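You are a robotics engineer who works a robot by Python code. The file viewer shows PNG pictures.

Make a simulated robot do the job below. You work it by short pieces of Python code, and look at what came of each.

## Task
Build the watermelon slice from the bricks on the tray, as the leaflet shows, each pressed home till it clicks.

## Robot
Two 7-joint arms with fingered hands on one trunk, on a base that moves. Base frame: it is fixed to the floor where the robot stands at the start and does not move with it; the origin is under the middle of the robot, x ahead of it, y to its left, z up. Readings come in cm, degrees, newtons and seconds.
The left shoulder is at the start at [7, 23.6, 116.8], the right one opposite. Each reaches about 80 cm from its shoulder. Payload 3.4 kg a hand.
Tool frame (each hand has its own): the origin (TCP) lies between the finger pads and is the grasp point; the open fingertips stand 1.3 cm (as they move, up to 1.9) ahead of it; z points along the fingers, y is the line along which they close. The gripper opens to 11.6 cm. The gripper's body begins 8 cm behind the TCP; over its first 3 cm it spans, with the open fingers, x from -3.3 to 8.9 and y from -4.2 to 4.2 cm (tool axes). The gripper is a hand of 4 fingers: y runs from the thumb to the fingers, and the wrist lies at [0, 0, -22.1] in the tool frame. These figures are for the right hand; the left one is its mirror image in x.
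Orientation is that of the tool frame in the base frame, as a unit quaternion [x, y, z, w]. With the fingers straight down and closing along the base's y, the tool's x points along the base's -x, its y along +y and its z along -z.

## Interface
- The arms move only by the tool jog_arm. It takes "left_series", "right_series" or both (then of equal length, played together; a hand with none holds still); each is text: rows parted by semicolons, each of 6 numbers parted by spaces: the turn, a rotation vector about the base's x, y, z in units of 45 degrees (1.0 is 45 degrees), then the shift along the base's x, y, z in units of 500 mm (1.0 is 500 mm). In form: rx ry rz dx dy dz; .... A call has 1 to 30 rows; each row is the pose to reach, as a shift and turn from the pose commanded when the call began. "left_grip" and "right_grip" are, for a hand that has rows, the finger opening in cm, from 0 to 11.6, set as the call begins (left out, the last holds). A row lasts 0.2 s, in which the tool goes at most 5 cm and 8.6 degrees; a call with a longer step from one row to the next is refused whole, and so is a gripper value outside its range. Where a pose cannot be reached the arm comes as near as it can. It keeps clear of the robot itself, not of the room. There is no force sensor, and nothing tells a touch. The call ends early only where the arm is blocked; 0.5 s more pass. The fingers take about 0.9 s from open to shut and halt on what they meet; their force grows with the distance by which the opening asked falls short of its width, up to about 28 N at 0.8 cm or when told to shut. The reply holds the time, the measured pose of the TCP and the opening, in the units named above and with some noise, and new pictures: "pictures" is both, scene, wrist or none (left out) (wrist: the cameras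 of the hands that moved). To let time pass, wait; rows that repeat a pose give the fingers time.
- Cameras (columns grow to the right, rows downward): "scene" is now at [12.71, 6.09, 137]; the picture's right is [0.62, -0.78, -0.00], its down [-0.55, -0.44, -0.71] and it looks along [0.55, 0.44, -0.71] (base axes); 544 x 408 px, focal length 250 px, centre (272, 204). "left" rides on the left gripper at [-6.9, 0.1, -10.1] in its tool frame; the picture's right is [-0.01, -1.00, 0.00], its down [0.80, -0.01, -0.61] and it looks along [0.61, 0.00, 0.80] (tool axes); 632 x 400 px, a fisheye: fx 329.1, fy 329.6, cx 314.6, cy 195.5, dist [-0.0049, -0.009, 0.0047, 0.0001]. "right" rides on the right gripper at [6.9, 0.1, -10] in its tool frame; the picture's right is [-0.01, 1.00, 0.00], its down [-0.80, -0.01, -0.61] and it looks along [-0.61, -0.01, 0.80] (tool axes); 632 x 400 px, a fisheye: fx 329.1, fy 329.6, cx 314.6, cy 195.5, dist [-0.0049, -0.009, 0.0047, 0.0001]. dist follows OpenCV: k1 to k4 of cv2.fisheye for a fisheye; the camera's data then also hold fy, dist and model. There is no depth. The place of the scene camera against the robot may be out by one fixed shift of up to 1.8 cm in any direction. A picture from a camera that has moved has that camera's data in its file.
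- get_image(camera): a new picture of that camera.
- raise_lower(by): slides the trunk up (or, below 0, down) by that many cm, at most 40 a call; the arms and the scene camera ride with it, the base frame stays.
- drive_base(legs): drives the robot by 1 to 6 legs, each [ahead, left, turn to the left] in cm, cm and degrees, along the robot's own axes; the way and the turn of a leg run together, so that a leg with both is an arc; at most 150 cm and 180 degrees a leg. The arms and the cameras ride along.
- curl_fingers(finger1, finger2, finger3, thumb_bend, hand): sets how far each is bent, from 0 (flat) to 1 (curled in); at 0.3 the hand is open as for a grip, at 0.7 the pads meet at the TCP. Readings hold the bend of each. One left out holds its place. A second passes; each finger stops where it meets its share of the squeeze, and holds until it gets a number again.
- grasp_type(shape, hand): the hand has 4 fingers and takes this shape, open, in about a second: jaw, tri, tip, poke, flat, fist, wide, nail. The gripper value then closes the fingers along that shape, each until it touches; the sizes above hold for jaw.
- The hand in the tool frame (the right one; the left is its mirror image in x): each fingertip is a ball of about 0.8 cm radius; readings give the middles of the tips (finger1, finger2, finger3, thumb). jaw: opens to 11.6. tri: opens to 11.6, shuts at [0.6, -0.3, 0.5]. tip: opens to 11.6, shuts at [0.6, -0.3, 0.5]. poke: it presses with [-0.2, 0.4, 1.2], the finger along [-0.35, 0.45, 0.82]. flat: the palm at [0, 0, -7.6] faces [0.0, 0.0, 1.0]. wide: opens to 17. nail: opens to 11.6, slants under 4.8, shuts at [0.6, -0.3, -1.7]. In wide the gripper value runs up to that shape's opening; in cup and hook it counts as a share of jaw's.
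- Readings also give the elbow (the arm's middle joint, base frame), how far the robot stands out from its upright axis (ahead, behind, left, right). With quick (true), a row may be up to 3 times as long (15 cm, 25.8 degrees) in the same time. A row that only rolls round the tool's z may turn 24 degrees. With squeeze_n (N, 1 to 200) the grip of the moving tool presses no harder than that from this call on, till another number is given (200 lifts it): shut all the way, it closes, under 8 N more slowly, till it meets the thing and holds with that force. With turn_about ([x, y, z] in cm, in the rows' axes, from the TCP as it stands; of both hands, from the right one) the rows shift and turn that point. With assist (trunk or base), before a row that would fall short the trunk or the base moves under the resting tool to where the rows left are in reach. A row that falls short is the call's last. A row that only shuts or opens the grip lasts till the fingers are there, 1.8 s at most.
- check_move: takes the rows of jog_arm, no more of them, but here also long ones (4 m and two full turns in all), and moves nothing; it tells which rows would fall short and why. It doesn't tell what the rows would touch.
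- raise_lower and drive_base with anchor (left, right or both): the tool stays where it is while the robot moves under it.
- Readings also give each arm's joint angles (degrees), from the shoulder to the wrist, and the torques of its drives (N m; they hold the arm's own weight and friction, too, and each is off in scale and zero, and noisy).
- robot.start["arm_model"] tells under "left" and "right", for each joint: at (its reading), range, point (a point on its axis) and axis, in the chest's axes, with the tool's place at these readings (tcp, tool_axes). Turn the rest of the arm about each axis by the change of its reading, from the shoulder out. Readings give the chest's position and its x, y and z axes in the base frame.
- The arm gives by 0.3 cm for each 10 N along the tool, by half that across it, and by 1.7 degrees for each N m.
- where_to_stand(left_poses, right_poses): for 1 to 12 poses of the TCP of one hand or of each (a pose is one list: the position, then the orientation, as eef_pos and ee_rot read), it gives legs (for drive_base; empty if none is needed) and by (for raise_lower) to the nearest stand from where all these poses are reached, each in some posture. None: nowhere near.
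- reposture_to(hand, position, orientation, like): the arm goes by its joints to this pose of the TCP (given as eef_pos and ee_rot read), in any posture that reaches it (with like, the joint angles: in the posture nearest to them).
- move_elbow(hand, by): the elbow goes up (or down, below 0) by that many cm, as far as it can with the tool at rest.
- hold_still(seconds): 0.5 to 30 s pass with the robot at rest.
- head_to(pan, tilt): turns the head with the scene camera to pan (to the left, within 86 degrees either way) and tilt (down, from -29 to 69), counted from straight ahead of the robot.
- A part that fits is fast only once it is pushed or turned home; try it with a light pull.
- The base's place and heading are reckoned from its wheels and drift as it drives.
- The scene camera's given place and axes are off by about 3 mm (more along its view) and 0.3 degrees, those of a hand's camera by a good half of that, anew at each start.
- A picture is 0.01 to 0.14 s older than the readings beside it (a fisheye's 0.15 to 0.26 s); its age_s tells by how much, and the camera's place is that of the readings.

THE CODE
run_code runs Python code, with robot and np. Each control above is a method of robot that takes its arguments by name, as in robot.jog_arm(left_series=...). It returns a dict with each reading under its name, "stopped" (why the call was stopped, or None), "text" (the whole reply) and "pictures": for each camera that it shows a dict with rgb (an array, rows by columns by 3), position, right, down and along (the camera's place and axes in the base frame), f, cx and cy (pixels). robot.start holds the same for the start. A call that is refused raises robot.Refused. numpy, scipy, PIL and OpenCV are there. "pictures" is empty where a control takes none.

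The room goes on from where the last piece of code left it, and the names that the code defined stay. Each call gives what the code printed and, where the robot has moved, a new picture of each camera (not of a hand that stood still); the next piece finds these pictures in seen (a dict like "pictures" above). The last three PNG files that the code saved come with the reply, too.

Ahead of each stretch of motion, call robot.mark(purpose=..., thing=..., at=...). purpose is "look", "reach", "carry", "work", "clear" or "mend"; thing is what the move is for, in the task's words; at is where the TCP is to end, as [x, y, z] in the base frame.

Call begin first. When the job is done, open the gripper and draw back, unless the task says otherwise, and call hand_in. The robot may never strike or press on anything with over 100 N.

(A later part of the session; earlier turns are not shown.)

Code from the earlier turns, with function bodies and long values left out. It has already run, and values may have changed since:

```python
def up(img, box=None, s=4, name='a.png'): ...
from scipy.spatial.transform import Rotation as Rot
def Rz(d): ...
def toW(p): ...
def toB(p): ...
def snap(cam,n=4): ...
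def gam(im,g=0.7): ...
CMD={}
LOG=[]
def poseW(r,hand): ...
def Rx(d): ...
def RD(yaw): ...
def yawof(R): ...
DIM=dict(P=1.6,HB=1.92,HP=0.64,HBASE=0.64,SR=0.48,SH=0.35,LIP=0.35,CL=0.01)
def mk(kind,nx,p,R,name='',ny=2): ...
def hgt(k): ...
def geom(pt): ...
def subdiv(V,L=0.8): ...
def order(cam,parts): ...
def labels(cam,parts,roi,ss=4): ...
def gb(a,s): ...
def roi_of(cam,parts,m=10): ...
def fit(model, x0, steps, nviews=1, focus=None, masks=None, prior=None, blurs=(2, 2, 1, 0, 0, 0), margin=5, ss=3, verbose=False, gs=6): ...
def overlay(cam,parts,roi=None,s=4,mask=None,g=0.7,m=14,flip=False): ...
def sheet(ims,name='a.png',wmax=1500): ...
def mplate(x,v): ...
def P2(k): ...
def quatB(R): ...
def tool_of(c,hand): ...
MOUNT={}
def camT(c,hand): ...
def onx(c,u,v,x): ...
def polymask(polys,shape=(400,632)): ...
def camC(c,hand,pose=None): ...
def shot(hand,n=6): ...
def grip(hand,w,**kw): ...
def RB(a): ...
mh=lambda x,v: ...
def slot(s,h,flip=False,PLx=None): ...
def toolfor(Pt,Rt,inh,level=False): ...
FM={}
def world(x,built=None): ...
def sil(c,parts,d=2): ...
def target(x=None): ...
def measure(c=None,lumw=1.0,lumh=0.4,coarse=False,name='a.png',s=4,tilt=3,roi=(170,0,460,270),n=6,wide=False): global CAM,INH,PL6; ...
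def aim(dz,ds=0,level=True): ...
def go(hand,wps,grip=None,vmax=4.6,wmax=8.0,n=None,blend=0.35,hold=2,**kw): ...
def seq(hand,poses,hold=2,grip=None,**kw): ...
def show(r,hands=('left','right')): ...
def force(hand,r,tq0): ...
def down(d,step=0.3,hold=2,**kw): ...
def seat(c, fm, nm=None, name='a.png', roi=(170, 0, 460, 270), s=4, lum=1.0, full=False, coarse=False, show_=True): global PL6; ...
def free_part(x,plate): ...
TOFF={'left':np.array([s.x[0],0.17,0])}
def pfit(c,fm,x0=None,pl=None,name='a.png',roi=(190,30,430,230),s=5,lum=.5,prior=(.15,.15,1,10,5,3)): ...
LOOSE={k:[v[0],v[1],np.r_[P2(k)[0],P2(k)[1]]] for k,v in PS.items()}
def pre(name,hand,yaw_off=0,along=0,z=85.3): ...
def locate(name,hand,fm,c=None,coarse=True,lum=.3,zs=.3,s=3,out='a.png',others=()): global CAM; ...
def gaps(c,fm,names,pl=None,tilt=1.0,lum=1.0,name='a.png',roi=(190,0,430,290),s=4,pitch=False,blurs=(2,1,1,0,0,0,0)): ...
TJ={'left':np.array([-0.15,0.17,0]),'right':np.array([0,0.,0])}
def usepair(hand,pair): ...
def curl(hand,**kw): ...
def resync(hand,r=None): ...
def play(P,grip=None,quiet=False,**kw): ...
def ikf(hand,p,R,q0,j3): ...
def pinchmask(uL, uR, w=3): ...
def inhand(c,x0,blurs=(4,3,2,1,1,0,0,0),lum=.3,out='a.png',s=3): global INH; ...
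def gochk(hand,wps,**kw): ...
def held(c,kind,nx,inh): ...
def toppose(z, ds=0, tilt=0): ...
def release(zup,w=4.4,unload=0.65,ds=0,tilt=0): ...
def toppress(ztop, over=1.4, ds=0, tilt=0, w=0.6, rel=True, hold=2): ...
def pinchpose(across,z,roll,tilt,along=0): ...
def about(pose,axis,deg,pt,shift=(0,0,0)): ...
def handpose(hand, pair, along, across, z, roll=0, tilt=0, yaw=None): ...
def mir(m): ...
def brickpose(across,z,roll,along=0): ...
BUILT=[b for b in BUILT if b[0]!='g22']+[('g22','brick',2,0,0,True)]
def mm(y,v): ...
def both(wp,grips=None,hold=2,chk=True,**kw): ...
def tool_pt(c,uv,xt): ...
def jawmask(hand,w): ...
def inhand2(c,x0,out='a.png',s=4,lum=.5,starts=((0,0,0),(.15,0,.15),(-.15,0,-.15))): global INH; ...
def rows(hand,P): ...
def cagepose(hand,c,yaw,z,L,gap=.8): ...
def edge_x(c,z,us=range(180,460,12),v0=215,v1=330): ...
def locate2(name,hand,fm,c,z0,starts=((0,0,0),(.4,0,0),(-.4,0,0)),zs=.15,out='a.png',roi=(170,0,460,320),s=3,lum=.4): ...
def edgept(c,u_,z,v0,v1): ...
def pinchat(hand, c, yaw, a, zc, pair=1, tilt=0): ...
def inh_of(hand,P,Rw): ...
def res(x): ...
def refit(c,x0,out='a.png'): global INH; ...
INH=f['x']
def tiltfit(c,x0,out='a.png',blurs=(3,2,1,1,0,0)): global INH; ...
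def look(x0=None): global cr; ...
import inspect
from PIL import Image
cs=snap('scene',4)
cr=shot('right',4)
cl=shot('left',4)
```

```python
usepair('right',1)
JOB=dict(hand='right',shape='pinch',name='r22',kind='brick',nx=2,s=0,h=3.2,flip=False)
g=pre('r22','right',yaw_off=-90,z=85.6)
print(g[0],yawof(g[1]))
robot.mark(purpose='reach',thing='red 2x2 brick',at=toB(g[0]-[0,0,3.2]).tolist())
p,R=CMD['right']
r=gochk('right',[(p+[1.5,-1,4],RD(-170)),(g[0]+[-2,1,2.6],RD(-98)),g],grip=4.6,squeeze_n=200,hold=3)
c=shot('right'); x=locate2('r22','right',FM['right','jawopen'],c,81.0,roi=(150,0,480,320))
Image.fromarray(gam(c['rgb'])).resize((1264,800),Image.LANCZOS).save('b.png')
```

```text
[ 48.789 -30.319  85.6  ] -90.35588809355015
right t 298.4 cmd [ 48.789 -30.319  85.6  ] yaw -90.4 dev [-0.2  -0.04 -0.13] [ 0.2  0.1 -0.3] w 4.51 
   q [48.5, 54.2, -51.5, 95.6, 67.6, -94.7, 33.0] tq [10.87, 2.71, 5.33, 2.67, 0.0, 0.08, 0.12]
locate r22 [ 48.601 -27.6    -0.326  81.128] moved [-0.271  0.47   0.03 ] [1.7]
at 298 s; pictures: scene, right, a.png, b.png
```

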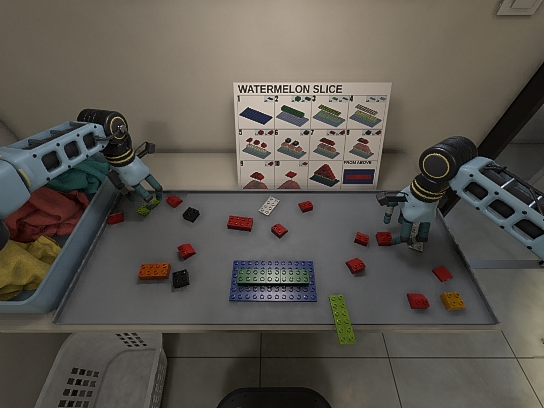

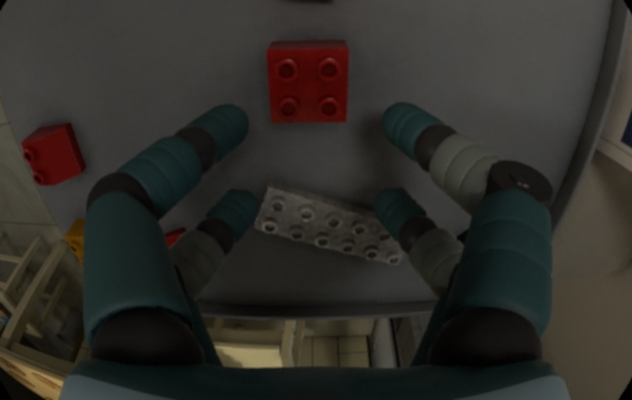

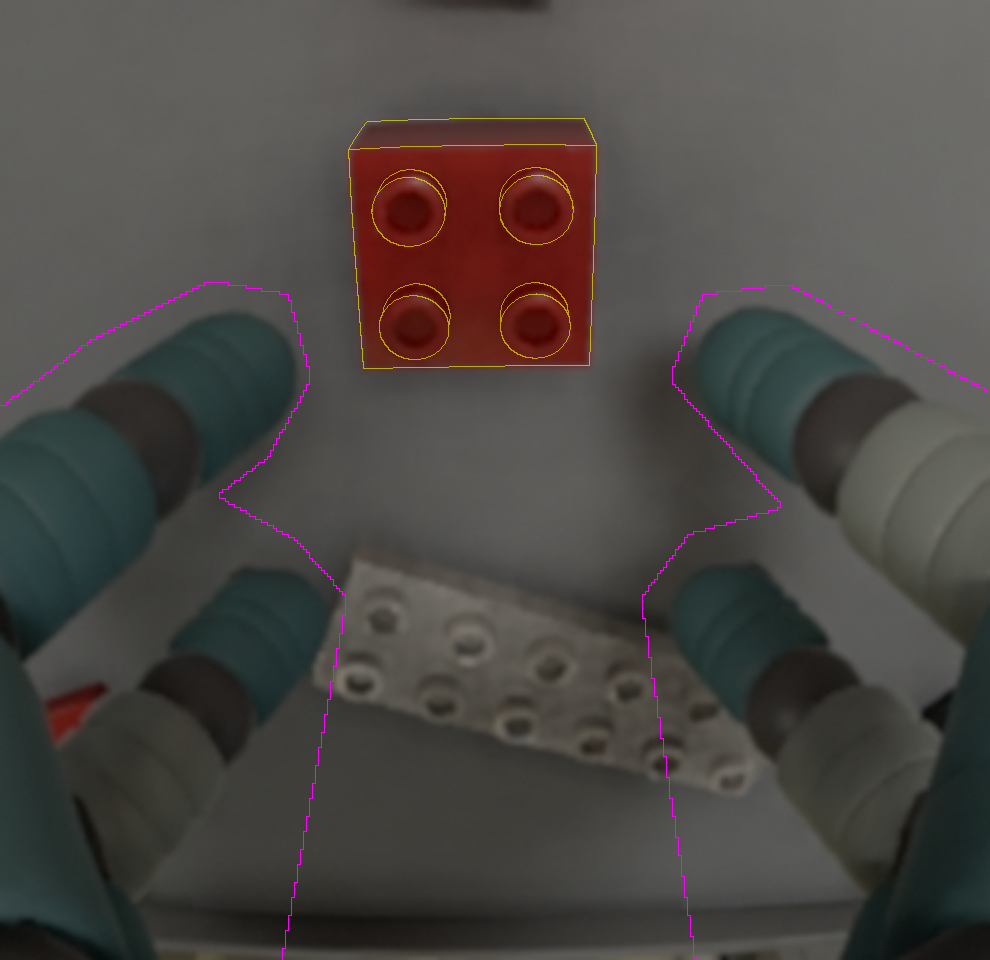

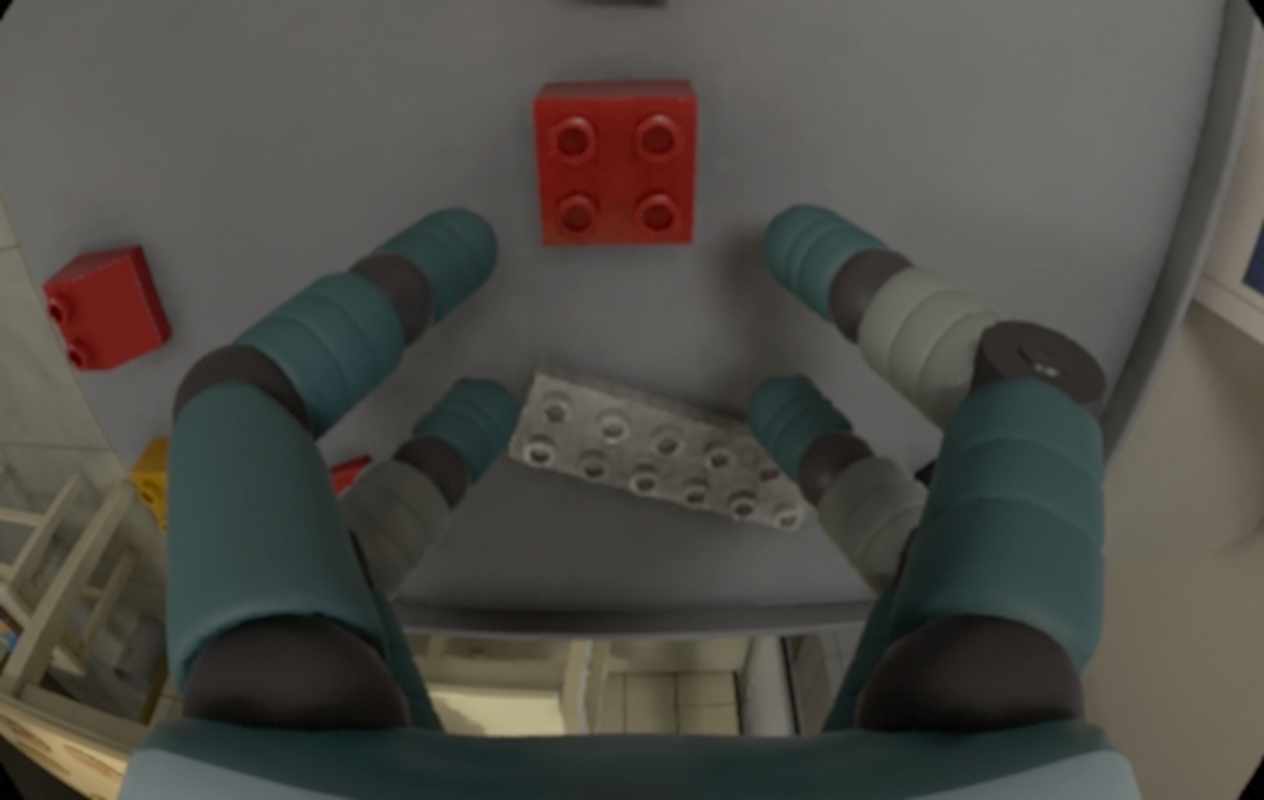

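```python
x=locate2('w6','right',FM['right','jawopen'],c,81.1,roi=(220,150,460,300),out=None)
def tips(hand,n=6):
    T=[];w=[];P=[]
    for i in range(n):
        r=robot.get_image(camera=hand); T.append(r[hand+'_fingertips']); w.append(r[hand+'_gripper_width']); P.append(poseW(r,hand)[0])
    T=np.mean(T,0); print('tips',T.round(2).tolist(),'near gap %.2f far gap %.2f w %.2f'%(T[0,1]-T[3,1]-1.6,T[1,1]-T[2,1]-1.6,np.mean(w)),'dev',np.mean(P,0)-CMD[hand][0]); return T
g=pre('r22','right',yaw_off=-90,z=82.38)
r=go('right',[(g[0]+[0,0,1.5],g[1]),g],vmax=1.6,hold=1)
r=grip('right',0,squeeze_n=2)
r=seq('right',[CMD['right']],hold=1)
T=tips('right'); c2=shot('right')
up(gam(c2['rgb']),(190,40,440,240),5,'a.png')
```

```text
locate w6 [ 50.217 -36.653 -21.591  81.067] moved [-0.363  0.383 -0.177] [1.7]
right t 299.6 cmd [ 48.519 -29.849  82.38 ] yaw -90.3 dev [ 0.03   0.118 -0.11 ] [ 0.2  0.3 -0.3] w 4.51 
   q [47.3, 53.6, -55.0, 94.1, 66.3, -90.2, 33.5] tq [10.91, 3.27, 4.93, 2.33, 0.03, 0.24, -0.03]
right t 301.0 cmd [ 48.519 -29.849  82.38 ] yaw -90.3 dev [0.117 0.06  0.09 ] [ 0.3  0.2 -0.3] w 1.46 
   q [47.4, 53.6, -54.8, 94.1, 66.5, -90.2, 33.4] tq [8.03, 3.76, 4.39, 1.8, -0.04, 0.21, 0.07]
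right t 301.7 cmd [ 48.519 -29.849  82.38 ] yaw -90.3 dev [0.098 0.066 0.09 ] [ 0.3  0.2 -0.3] w 1.37 
   q [47.4, 53.7, -54.8, 94.1, 66.5, -90.2, 33.4] tq [8.33, 4.02, 3.89, 1.2, -0.07, 0.2, 0.04]
Traceback (most recent call last):
  File "code174", line 11, in <module>
    T=tips('right'); c2=shot('right')
  File "code174", line 5, in tips
    r=robot.get_image(camera=hand); T.append(r[hand+'_fingertips']); w.append(r[hand+'_gripper_width']); P.append(poseW(r,hand)[0])
                                             ~^^^^^^^^^^^^^^^^^^^^
KeyError: 'right_fingertips'
at 302 s; pictures: scene, right
```

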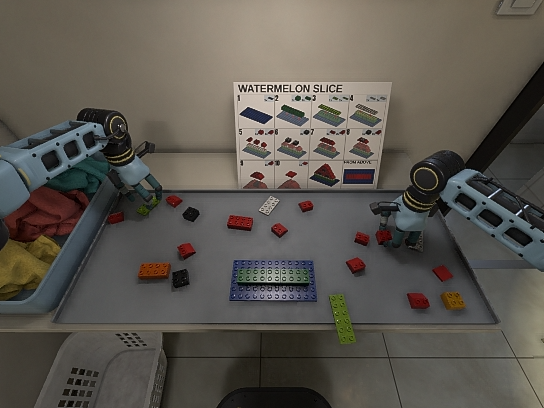

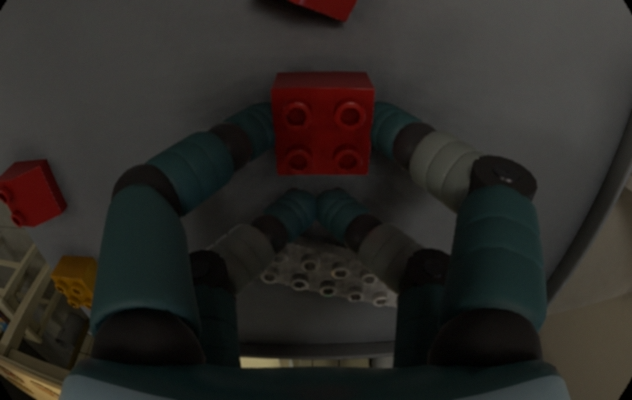

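```python
for r in LOG[-3:]: print(r['right_fingertips'],r['right_bend'],r['right_gripper_width'])
c2=shot('right')
up(gam(c2['rgb']),(190,40,440,260),5,'a.png')
print(force('right',LOG[-1],np.array(LOG[-3]['right_joint torques'])))
print(LOG[-2]['text'])
```

```text
[[1.88, 3.08, 0.55], [-1.83, 3.08, 0.54], [-1.88, -3.03, 0.5], [1.9, -3.11, 0.53]] [0.54, 0.54, 0.54, 0.55] 4.51
[[1.89, 2.3, 0.52], [-1.87, 1.07, 0.46], [-1.88, -1.09, 0.42], [1.86, -1.77, 0.47]] [0.6, 0.68, 0.68, 0.64] 1.46
[[1.97, 2.16, 0.55], [-1.93, 0.77, 0.4], [-1.92, -0.55, 0.4], [1.91, -1.74, 0.48]] [0.6, 0.71, 0.71, 0.64] 1.37
(array([0.044, 1.642, 5.207]), np.float64(5.286169665574329))
time_s: 301.0
left_eef_pos: [63.23, 84.6, 84.94]
left_ee_rot: [0.086, 0.996, 0.0, -0.002]
left_gripper_width: 4.6
left_shape: jaw
left_bend: [0.54, 0.54, 0.54, 0.54]
left_fingertips: [[-1.9, 3.09, 0.46], [1.92, 3.13, 0.52], [1.88, -3.11, 0.48], [-1.83, -3.12, 0.51]]
left_joint angles: [83.4, 37.5, -98.2, 47.9, -85.8, 77.5, -106.1]
left_joint torques: [15.52, 0.91, 4.34, -0.9, 0.04, -0.12, 0.18]
left_elbow: [33.88, 78.52, 113.73]
right_eef_pos: [71.29, 18.69, 82.47]
right_ee_rot: [0.601, 0.8, 0.0, -0.003]
right_gripper_width: 1.46
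right_shape: jaw
right_bend: [0.6, 0.68, 0.68, 0.64]
right_fingertips: [[1.89, 2.3, 0.52], [-1.87, 1.07, 0.46], [-1.88, -1.09, 0.42], [1.86, -1.77, 0.47]]
right_joint angles: [47.4, 53.6, -54.8, 94.1, 66.5, -90.2, 33.4]
right_joint torques: [8.03, 3.76, 4.39, 1.8, -0.04, 0.21, 0.07]
right_elbow: [49.25, -2.99, 105.89]
right joints allow a turn about the tool's z of: [160.0, -200.0]
trunk travel left (down, up): [-67.5, 26.5]
robot x, y, heading: [16.11, 33.15, 16.8]
stands out: [69.2, 26.3, 44.3, 51.7]
chest position: [16.3, 33.27, 116.67]
chest axes: [[0.9572, 0.2893, -0.0027], [-0.2893, 0.9572, -0.0002], [0.0025, 0.001, 1.0]]
head pan, tilt: [0.0, 49.9]
at 302 s; pictures: a.png
```

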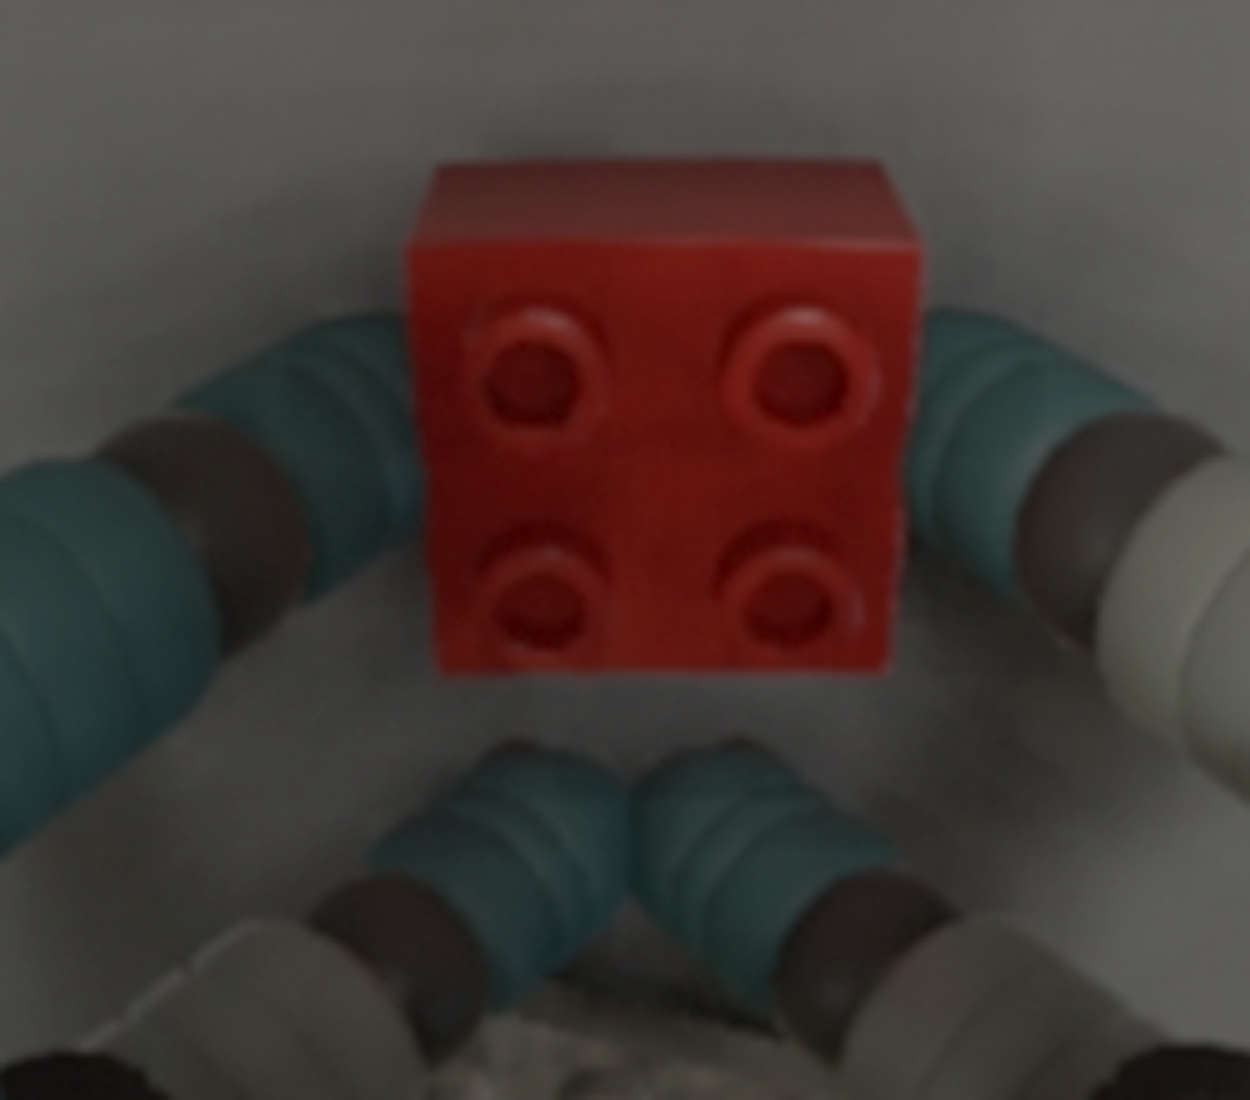

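```python
def tp(r=None,hand='right'):
    r=r or LOG[-1]; T=np.array(r[hand+'_fingertips']); print('   tips y',T[:,1],'z',T[:,2],'near gap %.2f far gap %.2f'%(T[0,1]-T[3,1]-1.6,T[1,1]-T[2,1]-1.6),r[hand+'_bend'])
tq=np.array(LOG[-1]['right_joint torques'])
r=grip('right',0,squeeze_n=200); tp(); print(force('right',r,tq))
r=curl('right',finger2=.52,finger3=.52); tp()
c=shot('right'); up(gam(c['rgb']),(190,40,440,260),5,'a.png')
```

```text
right t 302.5 cmd [ 48.519 -29.849  82.38 ] yaw -90.3 dev [ 0.008  0.114 -0.11 ] [ 0.2  0.3 -0.3] w 1.28 
   q [47.3, 53.6, -55.0, 94.1, 66.3, -90.2, 33.5] tq [9.52, 2.78, 5.64, 2.08, -0.02, 0.24, -0.01]
   tips y [ 1.97  0.81  0.35 -1.35] z [ 0.47  0.51 -0.14  0.38] near gap 1.72 far gap -1.14 [0.62, 0.7, 0.76, 0.64]
(array([-0.693, -2.067, -3.269]), np.float64(-3.8466558239448916))
right t 303.9 cmd [ 48.519 -29.849  82.38 ] yaw -90.3 dev [ 0.033  0.128 -0.09 ] [ 0.2  0.1 -0.3] w 1.87 
   q [47.3, 53.6, -54.9, 94.2, 66.3, -90.1, 33.5] tq [9.45, 3.18, 4.79, 2.47, 0.07, 0.11, -0.02]
   tips [[1.85, 1.86, 0.39], [-1.94, 3.41, 0.46], [-1.87, -3.29, 0.48], [1.89, -1.5, 0.45]] [0.62, 0.53, 0.53, 0.65]
   tips y [ 1.86  3.41 -3.29 -1.5 ] z [0.39 0.46 0.48 0.45] near gap 1.76 far gap 5.10 [0.62, 0.53, 0.53, 0.65]
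at 304 s; pictures: scene, right, a.png
```

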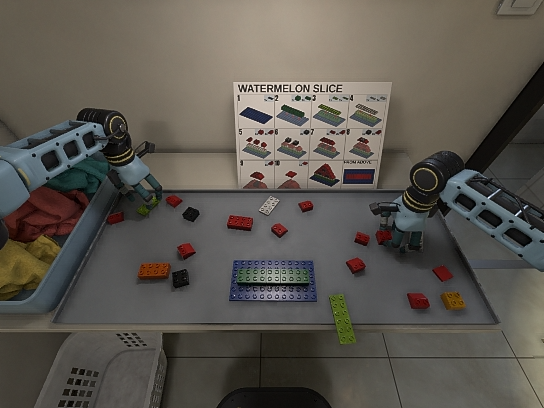

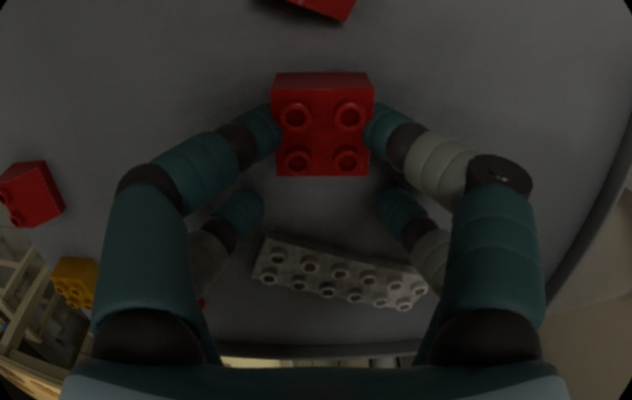

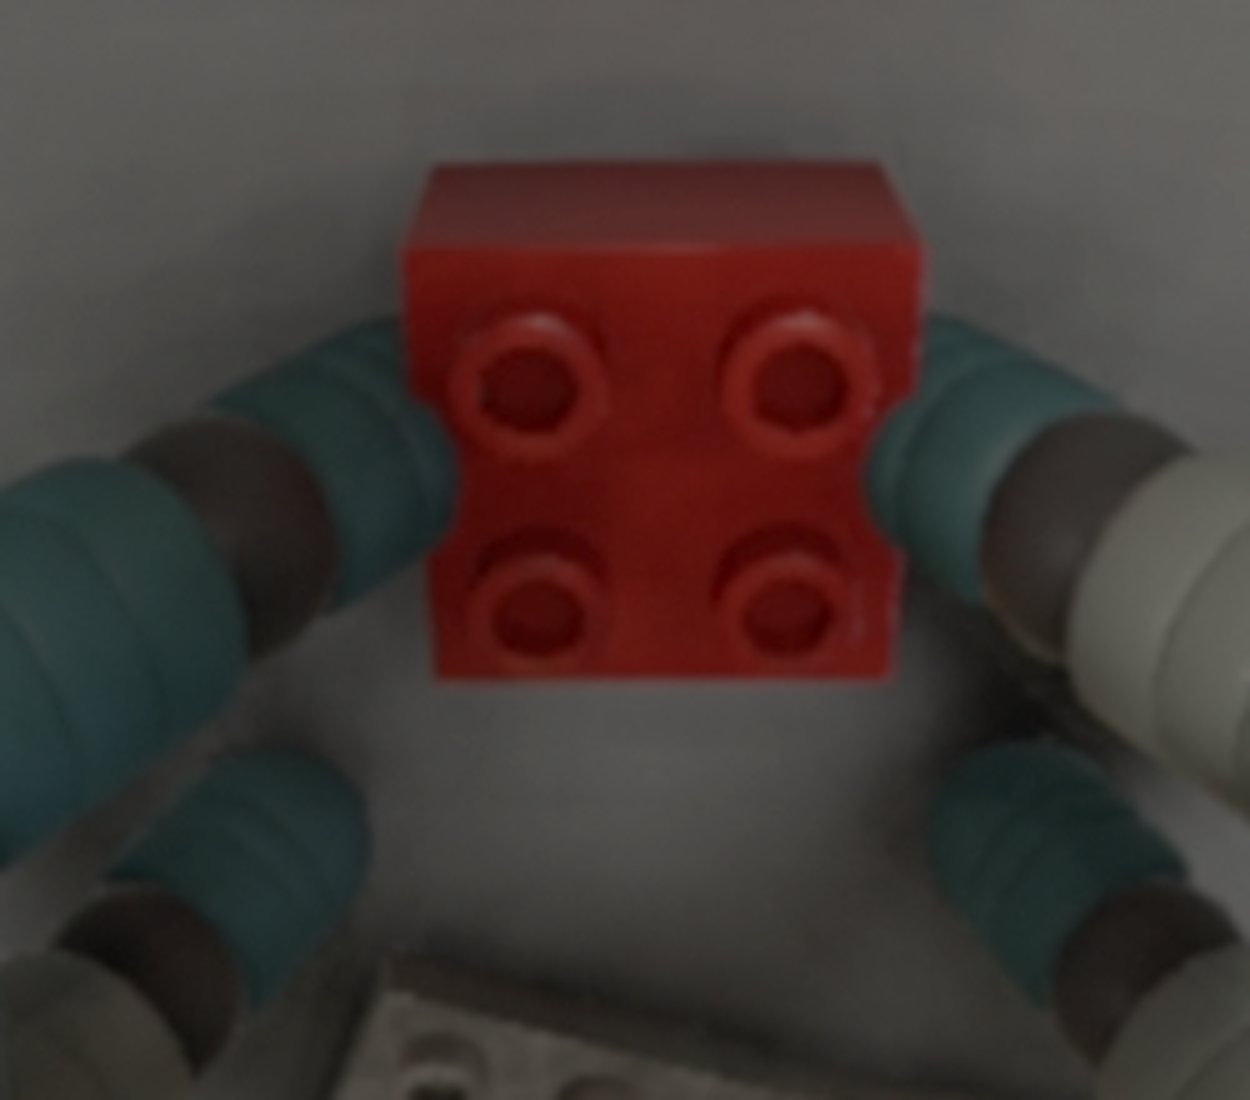

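```python
def asm(parts,P,R,lay=0):
    return [dict(mk(k,nx,P+R[:,0]*s+R[:,2]*h,R@Rz(180*fl),nm),lay=lay+h) for nm,k,nx,s,h,fl in parts]
def frame(x): return np.array(x[:3],float),(Rot.from_rotvec(np.radians([x[4],x[5],0])).as_matrix() if len(x)>4 else np.eye(3))@Rz(x[3])
def hframe(inh,pose): return pose[0]+pose[1]@inh[:3],pose[1]@RB(inh[3:6])
S={}   # hand, held parts, in-hand pose, target parts, target pose, slot, mask
def hparts(c,inh=None): return asm(S['held'],*hframe(S['inh'] if inh is None else inh,c['tool']),lay=50)
def tparts(x=None):
    x=S['tx'] if x is None else x
    return world(x) if S['tp']=='model' else asm(S['tp'],*frame(x),lay=5)
def fit_held(c,coarse=False,lum=.4,tilt=5,bg=True,starts=((0,0,0),)):
    best=None; n=len(S['held'])
    for d in starts:
        f=fit(lambda x,v:(c,(tparts() if bg else [])+hparts(c,x)),np.array(S['inh'],float)+np.r_[d,0,0,0],[.03,.03,.05,.5,.5,.4],focus=list(range(-n,0)),masks=[S['fm']],blurs=(4,3,2,1,1,0,0,0) if coarse else (1.5,1,0,0,0),prior=[1,1,1,tilt,tilt,10],lum=lum)
        if best is None or f['rms'][0]<best['rms'][0]: best=f
    S['inh']=best['x']; return best
def fit_tgt(c,coarse=False,lum=1.,zs=.3,tilt=.02,starts=((0,0,0),),hm=None):
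    hm=(sil(c,hparts(c),3) if S['held'] else 0)|S['fm'] if hm is None else hm; best=None
    for d in starts:
        f=fit(lambda x,v:(c,tparts(x)),np.r_[S['tx'][:4],0,0]+np.r_[d,0,0,0],[.03,.03,.05,.3,.4,.4],masks=[hm],blurs=(4,3,2,1,1,0,0,0) if coarse else (1.5,1,0,0,0),prior=[1,1,zs,5,tilt,tilt],lum=lum)
        if best is None or f['rms'][0]<best['rms'][0]: best=f
    S['tx']=best['x']; return best
def slotpose():
    P,R=frame(S['tx']); s,h,fl=S['slot']; return P+R[:,0]*s+R[:,2]*h,R@Rz(180*fl)
def err(c=None):
    P,R=hframe(S['inh'],CMD[S['hand']] if c is None else c['tool']); Pt,Rt=slotpose(); e=(P-Pt)@Rt; a=np.degrees(Rot.from_matrix(R@Rt.T).as_rotvec())@Rt
    print('  ERR along %.3f across %.3f height %.3f | roll %.2f pitch %.2f yaw %.2f'%(*e,*a)); return e,a
def meas(c=None,coarse=False,lumh=.4,lumt=1.,roi=(170,0,460,290),s=4,out='a.png',zs=.3,g=.6,tilt=5):
    global CAM
    c=c or shot(S['hand']); CAM=c
    fh=fit_held(c,coarse,lumh,tilt); ft=fit_tgt(c,coarse,lumt,zs); fh=fit_held(c,False,lumh,tilt)
    print('target',S['tx'][:4],ft['rms'],'sd',ft['sd'][:4],'| in hand',S['inh'],fh['rms'],'sd',fh['sd'])
    if out: Image.fromarray(overlay(c,tparts()+hparts(c),roi=roi,s=s,mask=S['fm'],g=g)).save(out)
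    return err(c)
def aim2(dz,ds=0,dc=0,level=True):
    Pt,Rt=slotpose(); p,R=toolfor(Pt+Rt[:,0]*ds+Rt[:,1]*dc,Rt,S['inh'],level); return p+[0,0,dz],R
S.update(hand='right',held=[('r22','brick',2,0,0,False)],inh=np.array([2.25,.1,1.3,0,0,0]),tp=[('w6','plate',6,0,0,False)],tx=np.r_[LOOSE['w6'][2][:2],81.07,LOOSE['w6'][2][2]+180,0,0],slot=(3.2,.64,False),fm=FM['right','pinch']|pinchmask(281,363,3))
f=fit_held(c,True,bg=False); print(S['inh'],f['rms'],f['sd'])
Image.fromarray(overlay(c,hparts(c),roi=(170,0,460,320),s=3,mask=S['fm'])).save('a.png')
print(aim2(1.5)[0],yawof(aim2(1.5)[1]))
```

```text
[ 2.101  0.31   1.312  0.129 -0.723  0.012] [1.6] [0.005 0.005 0.008 0.15  0.099 0.075]
[ 45.403 -34.414  84.522] 158.3966374519403
at 304 s; pictures: a.png
```

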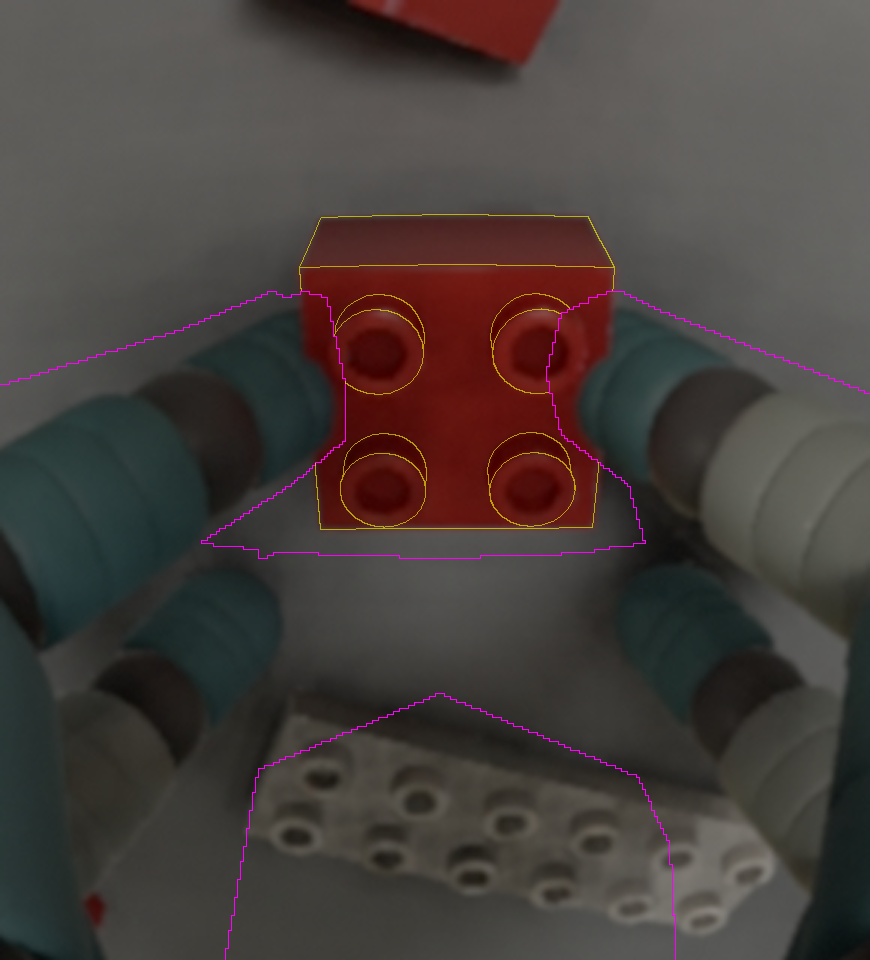

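```python
S['fm']=pinchmask(279,366,3)
g=aim2(1.5); robot.mark(purpose='carry',thing='red 2x2 brick',at=toB(aim2(0)[0]).tolist())
p,R=CMD['right']
r=gochk('right',[(p+[0,0,2.6],R@Rz(8)),((p+g[0])/2+[0,0,2.2],RD(-146)),(g[0]+[0,0,.8],RD(-198)),g],vmax=2.5,wmax=8.4,hold=3); tp()
e,a=meas(coarse=True)
Image.fromarray(gam(CAM['rgb'])).resize((1264,800),Image.LANCZOS).save('b.png')
```

```text
right t 307.6 cmd [ 45.403 -34.414  84.522] yaw 158.4 dev [-0.074  0.004 -0.162] [-0.1  0.3  0.1] w 1.87 
   q [35.3, 61.2, -40.3, 101.5, 67.0, -93.3, 140.1] tq [9.43, 5.07, 5.36, 2.51, 0.01, 0.17, 0.06]
   tips y [ 1.86  3.4  -3.36 -1.5 ] z [0.39 0.42 0.5  0.45] near gap 1.76 far gap 5.16 [0.62, 0.52, 0.52, 0.65]
target [ 49.985 -37.026  81.239 158.145] [9.0] sd [0.011 0.007 0.04  0.337] | in hand [ 2.109  0.281  1.299 -0.738 -0.663 -0.241] [2.3] sd [0.01  0.009 0.014 0.238 0.172 0.121]
  ERR along -0.085 across -0.446 height 1.345 | roll -0.74 pitch -0.67 yaw 0.01
at 308 s; pictures: scene, right, a.png, b.png
```

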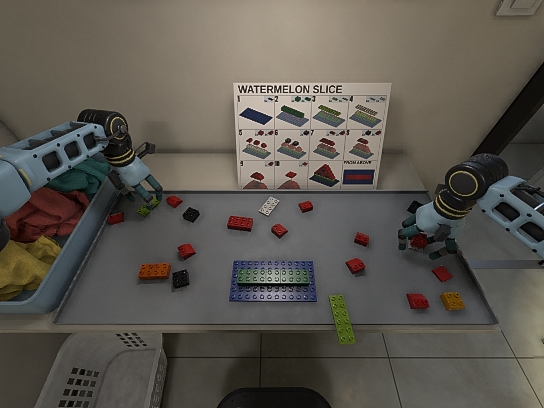

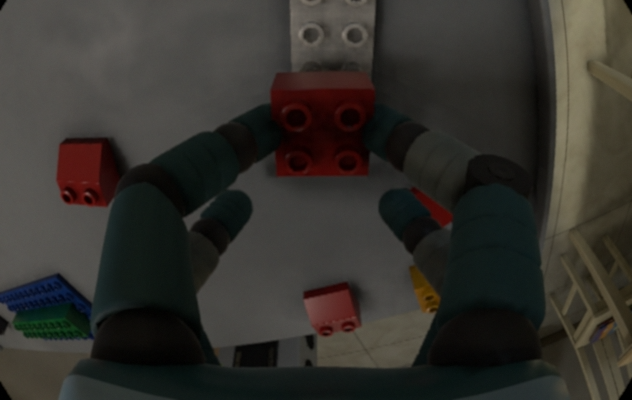

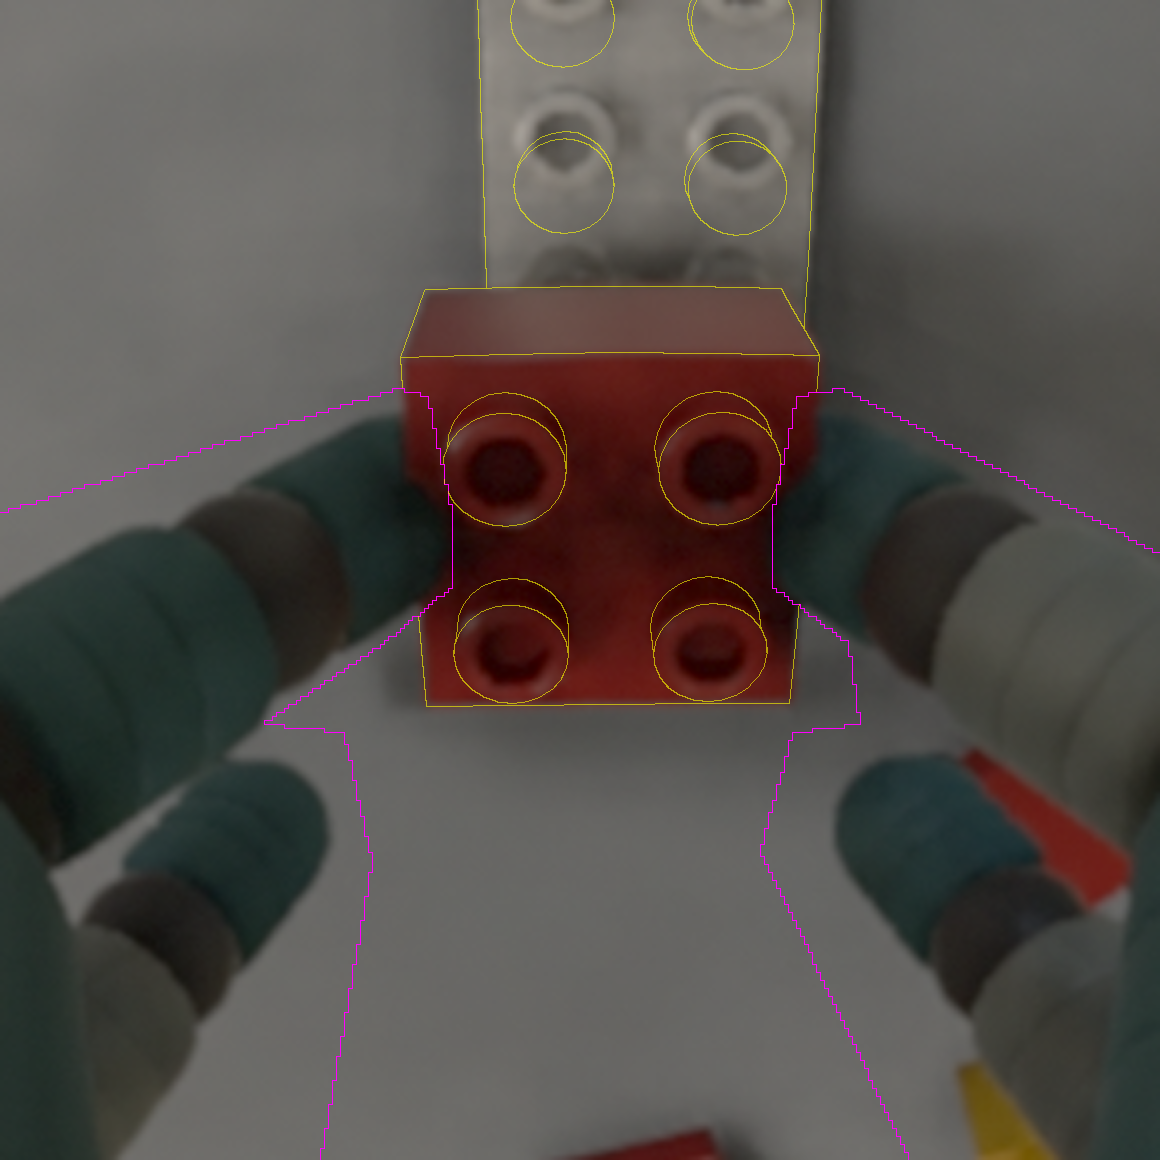

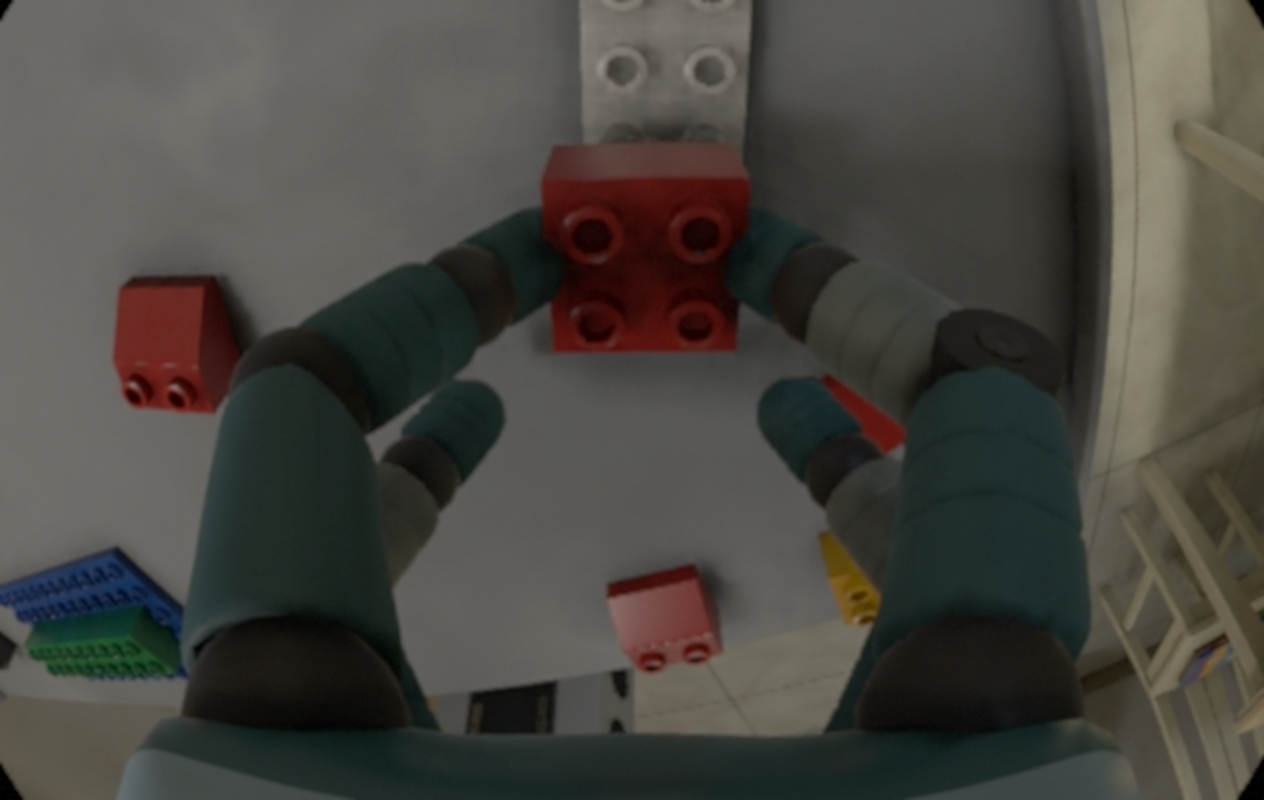

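```python
f=fit_tgt(CAM,False,1.,.3,starts=((.3,-.12,0),(.45,-.18,0),(.6,-.24,0)))
print(f['x'],f['rms'])
e,a=meas(CAM,roi=(220,0,420,200),s=5)
```

```text
[ 50.401 -37.184  81.283 158.069  -0.      0.001] [7.4]
target [ 50.401 -37.185  81.269 158.089] [7.4] sd [0.006 0.004 0.026 0.154] | in hand [ 2.105  0.289  1.307 -0.526 -0.668 -0.196] [2.3] sd [0.01  0.01  0.014 0.247 0.162 0.131]
  ERR along 0.365 across -0.428 height 1.306 | roll -0.52 pitch -0.67 yaw 0.11
at 308 s; pictures: a.png
```

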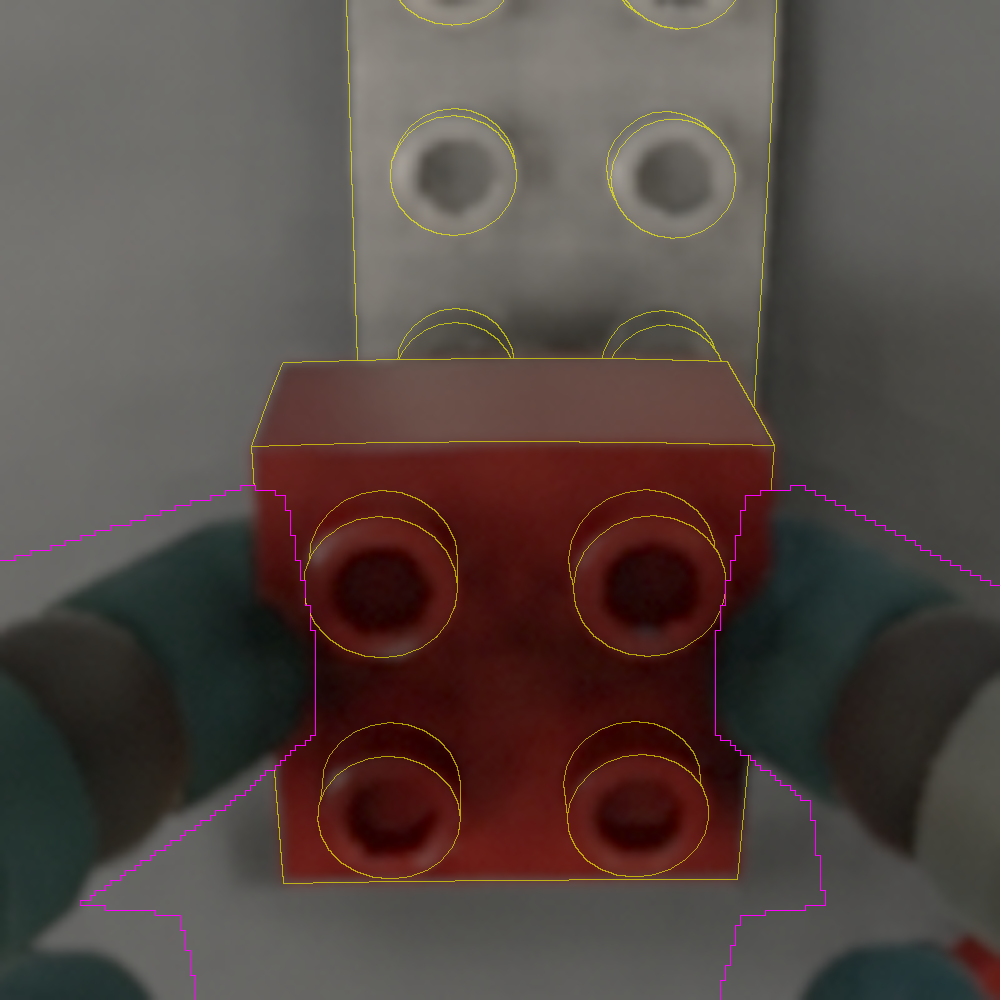

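```python
g=aim2(.72,level=False)
r=go('right',[(g[0]+[0,0,.3],g[1]),g],vmax=.6,hold=3); tp()
e,a=meas(roi=(220,0,420,200),s=5)
```

```text
right t 308.9 cmd [ 45.574 -34.927  83.909] yaw 158.3 dev [-0.064  0.044 -0.129] [ 0.2  0.1 -0. ] w 1.87 
   q [34.7, 61.4, -40.4, 100.8, 66.1, -92.2, 139.8] tq [8.03, 4.67, 5.54, 2.39, -0.08, 0.18, -0.04]
   tips y [ 1.86  3.4  -3.36 -1.5 ] z [0.39 0.42 0.5  0.45] near gap 1.76 far gap 5.16 [0.62, 0.52, 0.52, 0.65]
target [ 50.421 -37.143  81.147 158.432] [7.1] sd [0.006 0.004 0.033 0.162] | in hand [ 2.118  0.29   1.277 -0.505 -0.627  0.049] [2.0] sd [0.01  0.01  0.014 0.26  0.17  0.13 ]
  ERR along -0.011 across 0.028 height 0.872 | roll 0.02 pitch 0.04 yaw -0.10
at 309 s; pictures: scene, right, a.png
```

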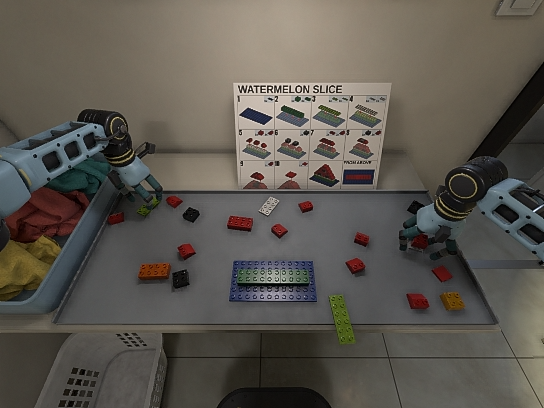

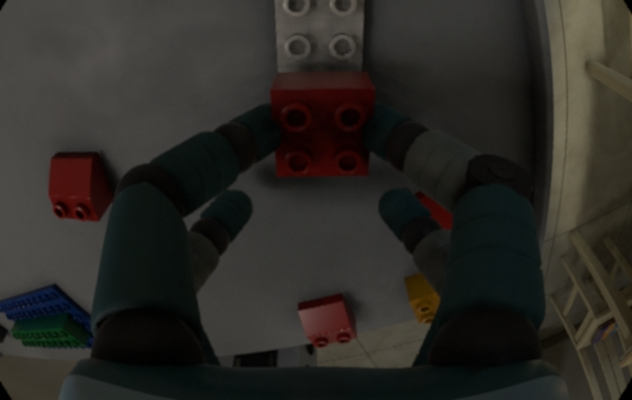

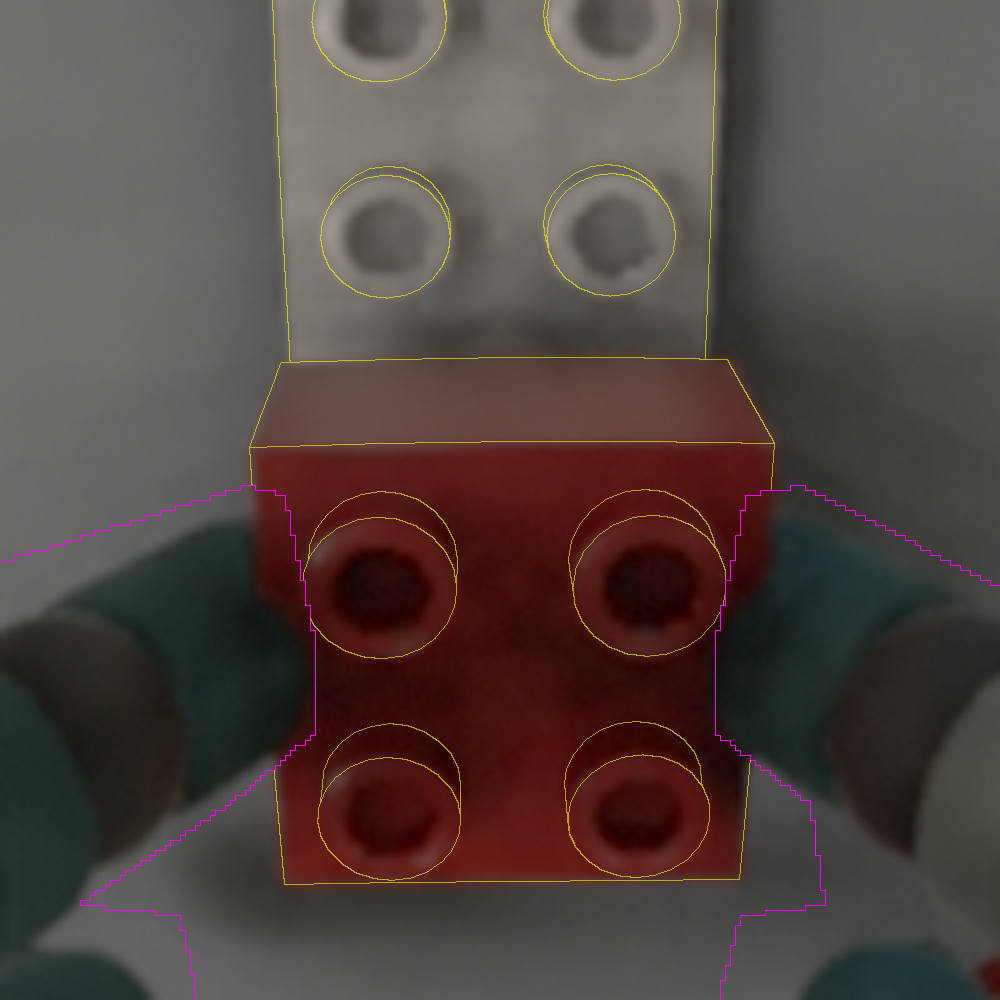

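```python
robot.mark(purpose='work',thing='red 2x2 brick',at=toB(aim2(0)[0]).tolist())
tq=np.array(LOG[-1]['right_joint torques'])
r=down(1.6,step=.3,hold=3); tp(); print(force('right',r,tq))
e,a=meas(roi=(220,0,420,200),s=5,coarse=True,zs=1)
```

```text
right t 310.8 cmd [ 45.574 -34.927  82.309] yaw 158.3 dev [-0.109  0.173  0.221] [-0.  -0.  -0.2] w 1.9 
   q [33.6, 60.6, -41.1, 99.8, 64.7, -90.4, 139.6] tq [6.16, 4.88, 3.27, 1.49, 0.01, 0.37, 0.0]
   tips y [ 1.96  3.4  -3.36 -1.5 ] z [0.37 0.42 0.5  0.45] near gap 1.86 far gap 5.16 [0.62, 0.52, 0.52, 0.64]
(array([0.17 , 0.898, 5.633]), np.float64(5.663740912474303))
target [ 50.469 -37.19   80.887 158.158] [6.9] sd [0.005 0.003 0.022 0.139] | in hand [ 2.145  0.273  0.824 -1.297 -1.638  0.016] [1.8] sd [0.01  0.011 0.013 0.269 0.174 0.13 ]
  ERR along 0.030 across -0.003 height -0.014 | roll -0.77 pitch -0.97 yaw 0.14
at 311 s; pictures: scene, right, a.png
```

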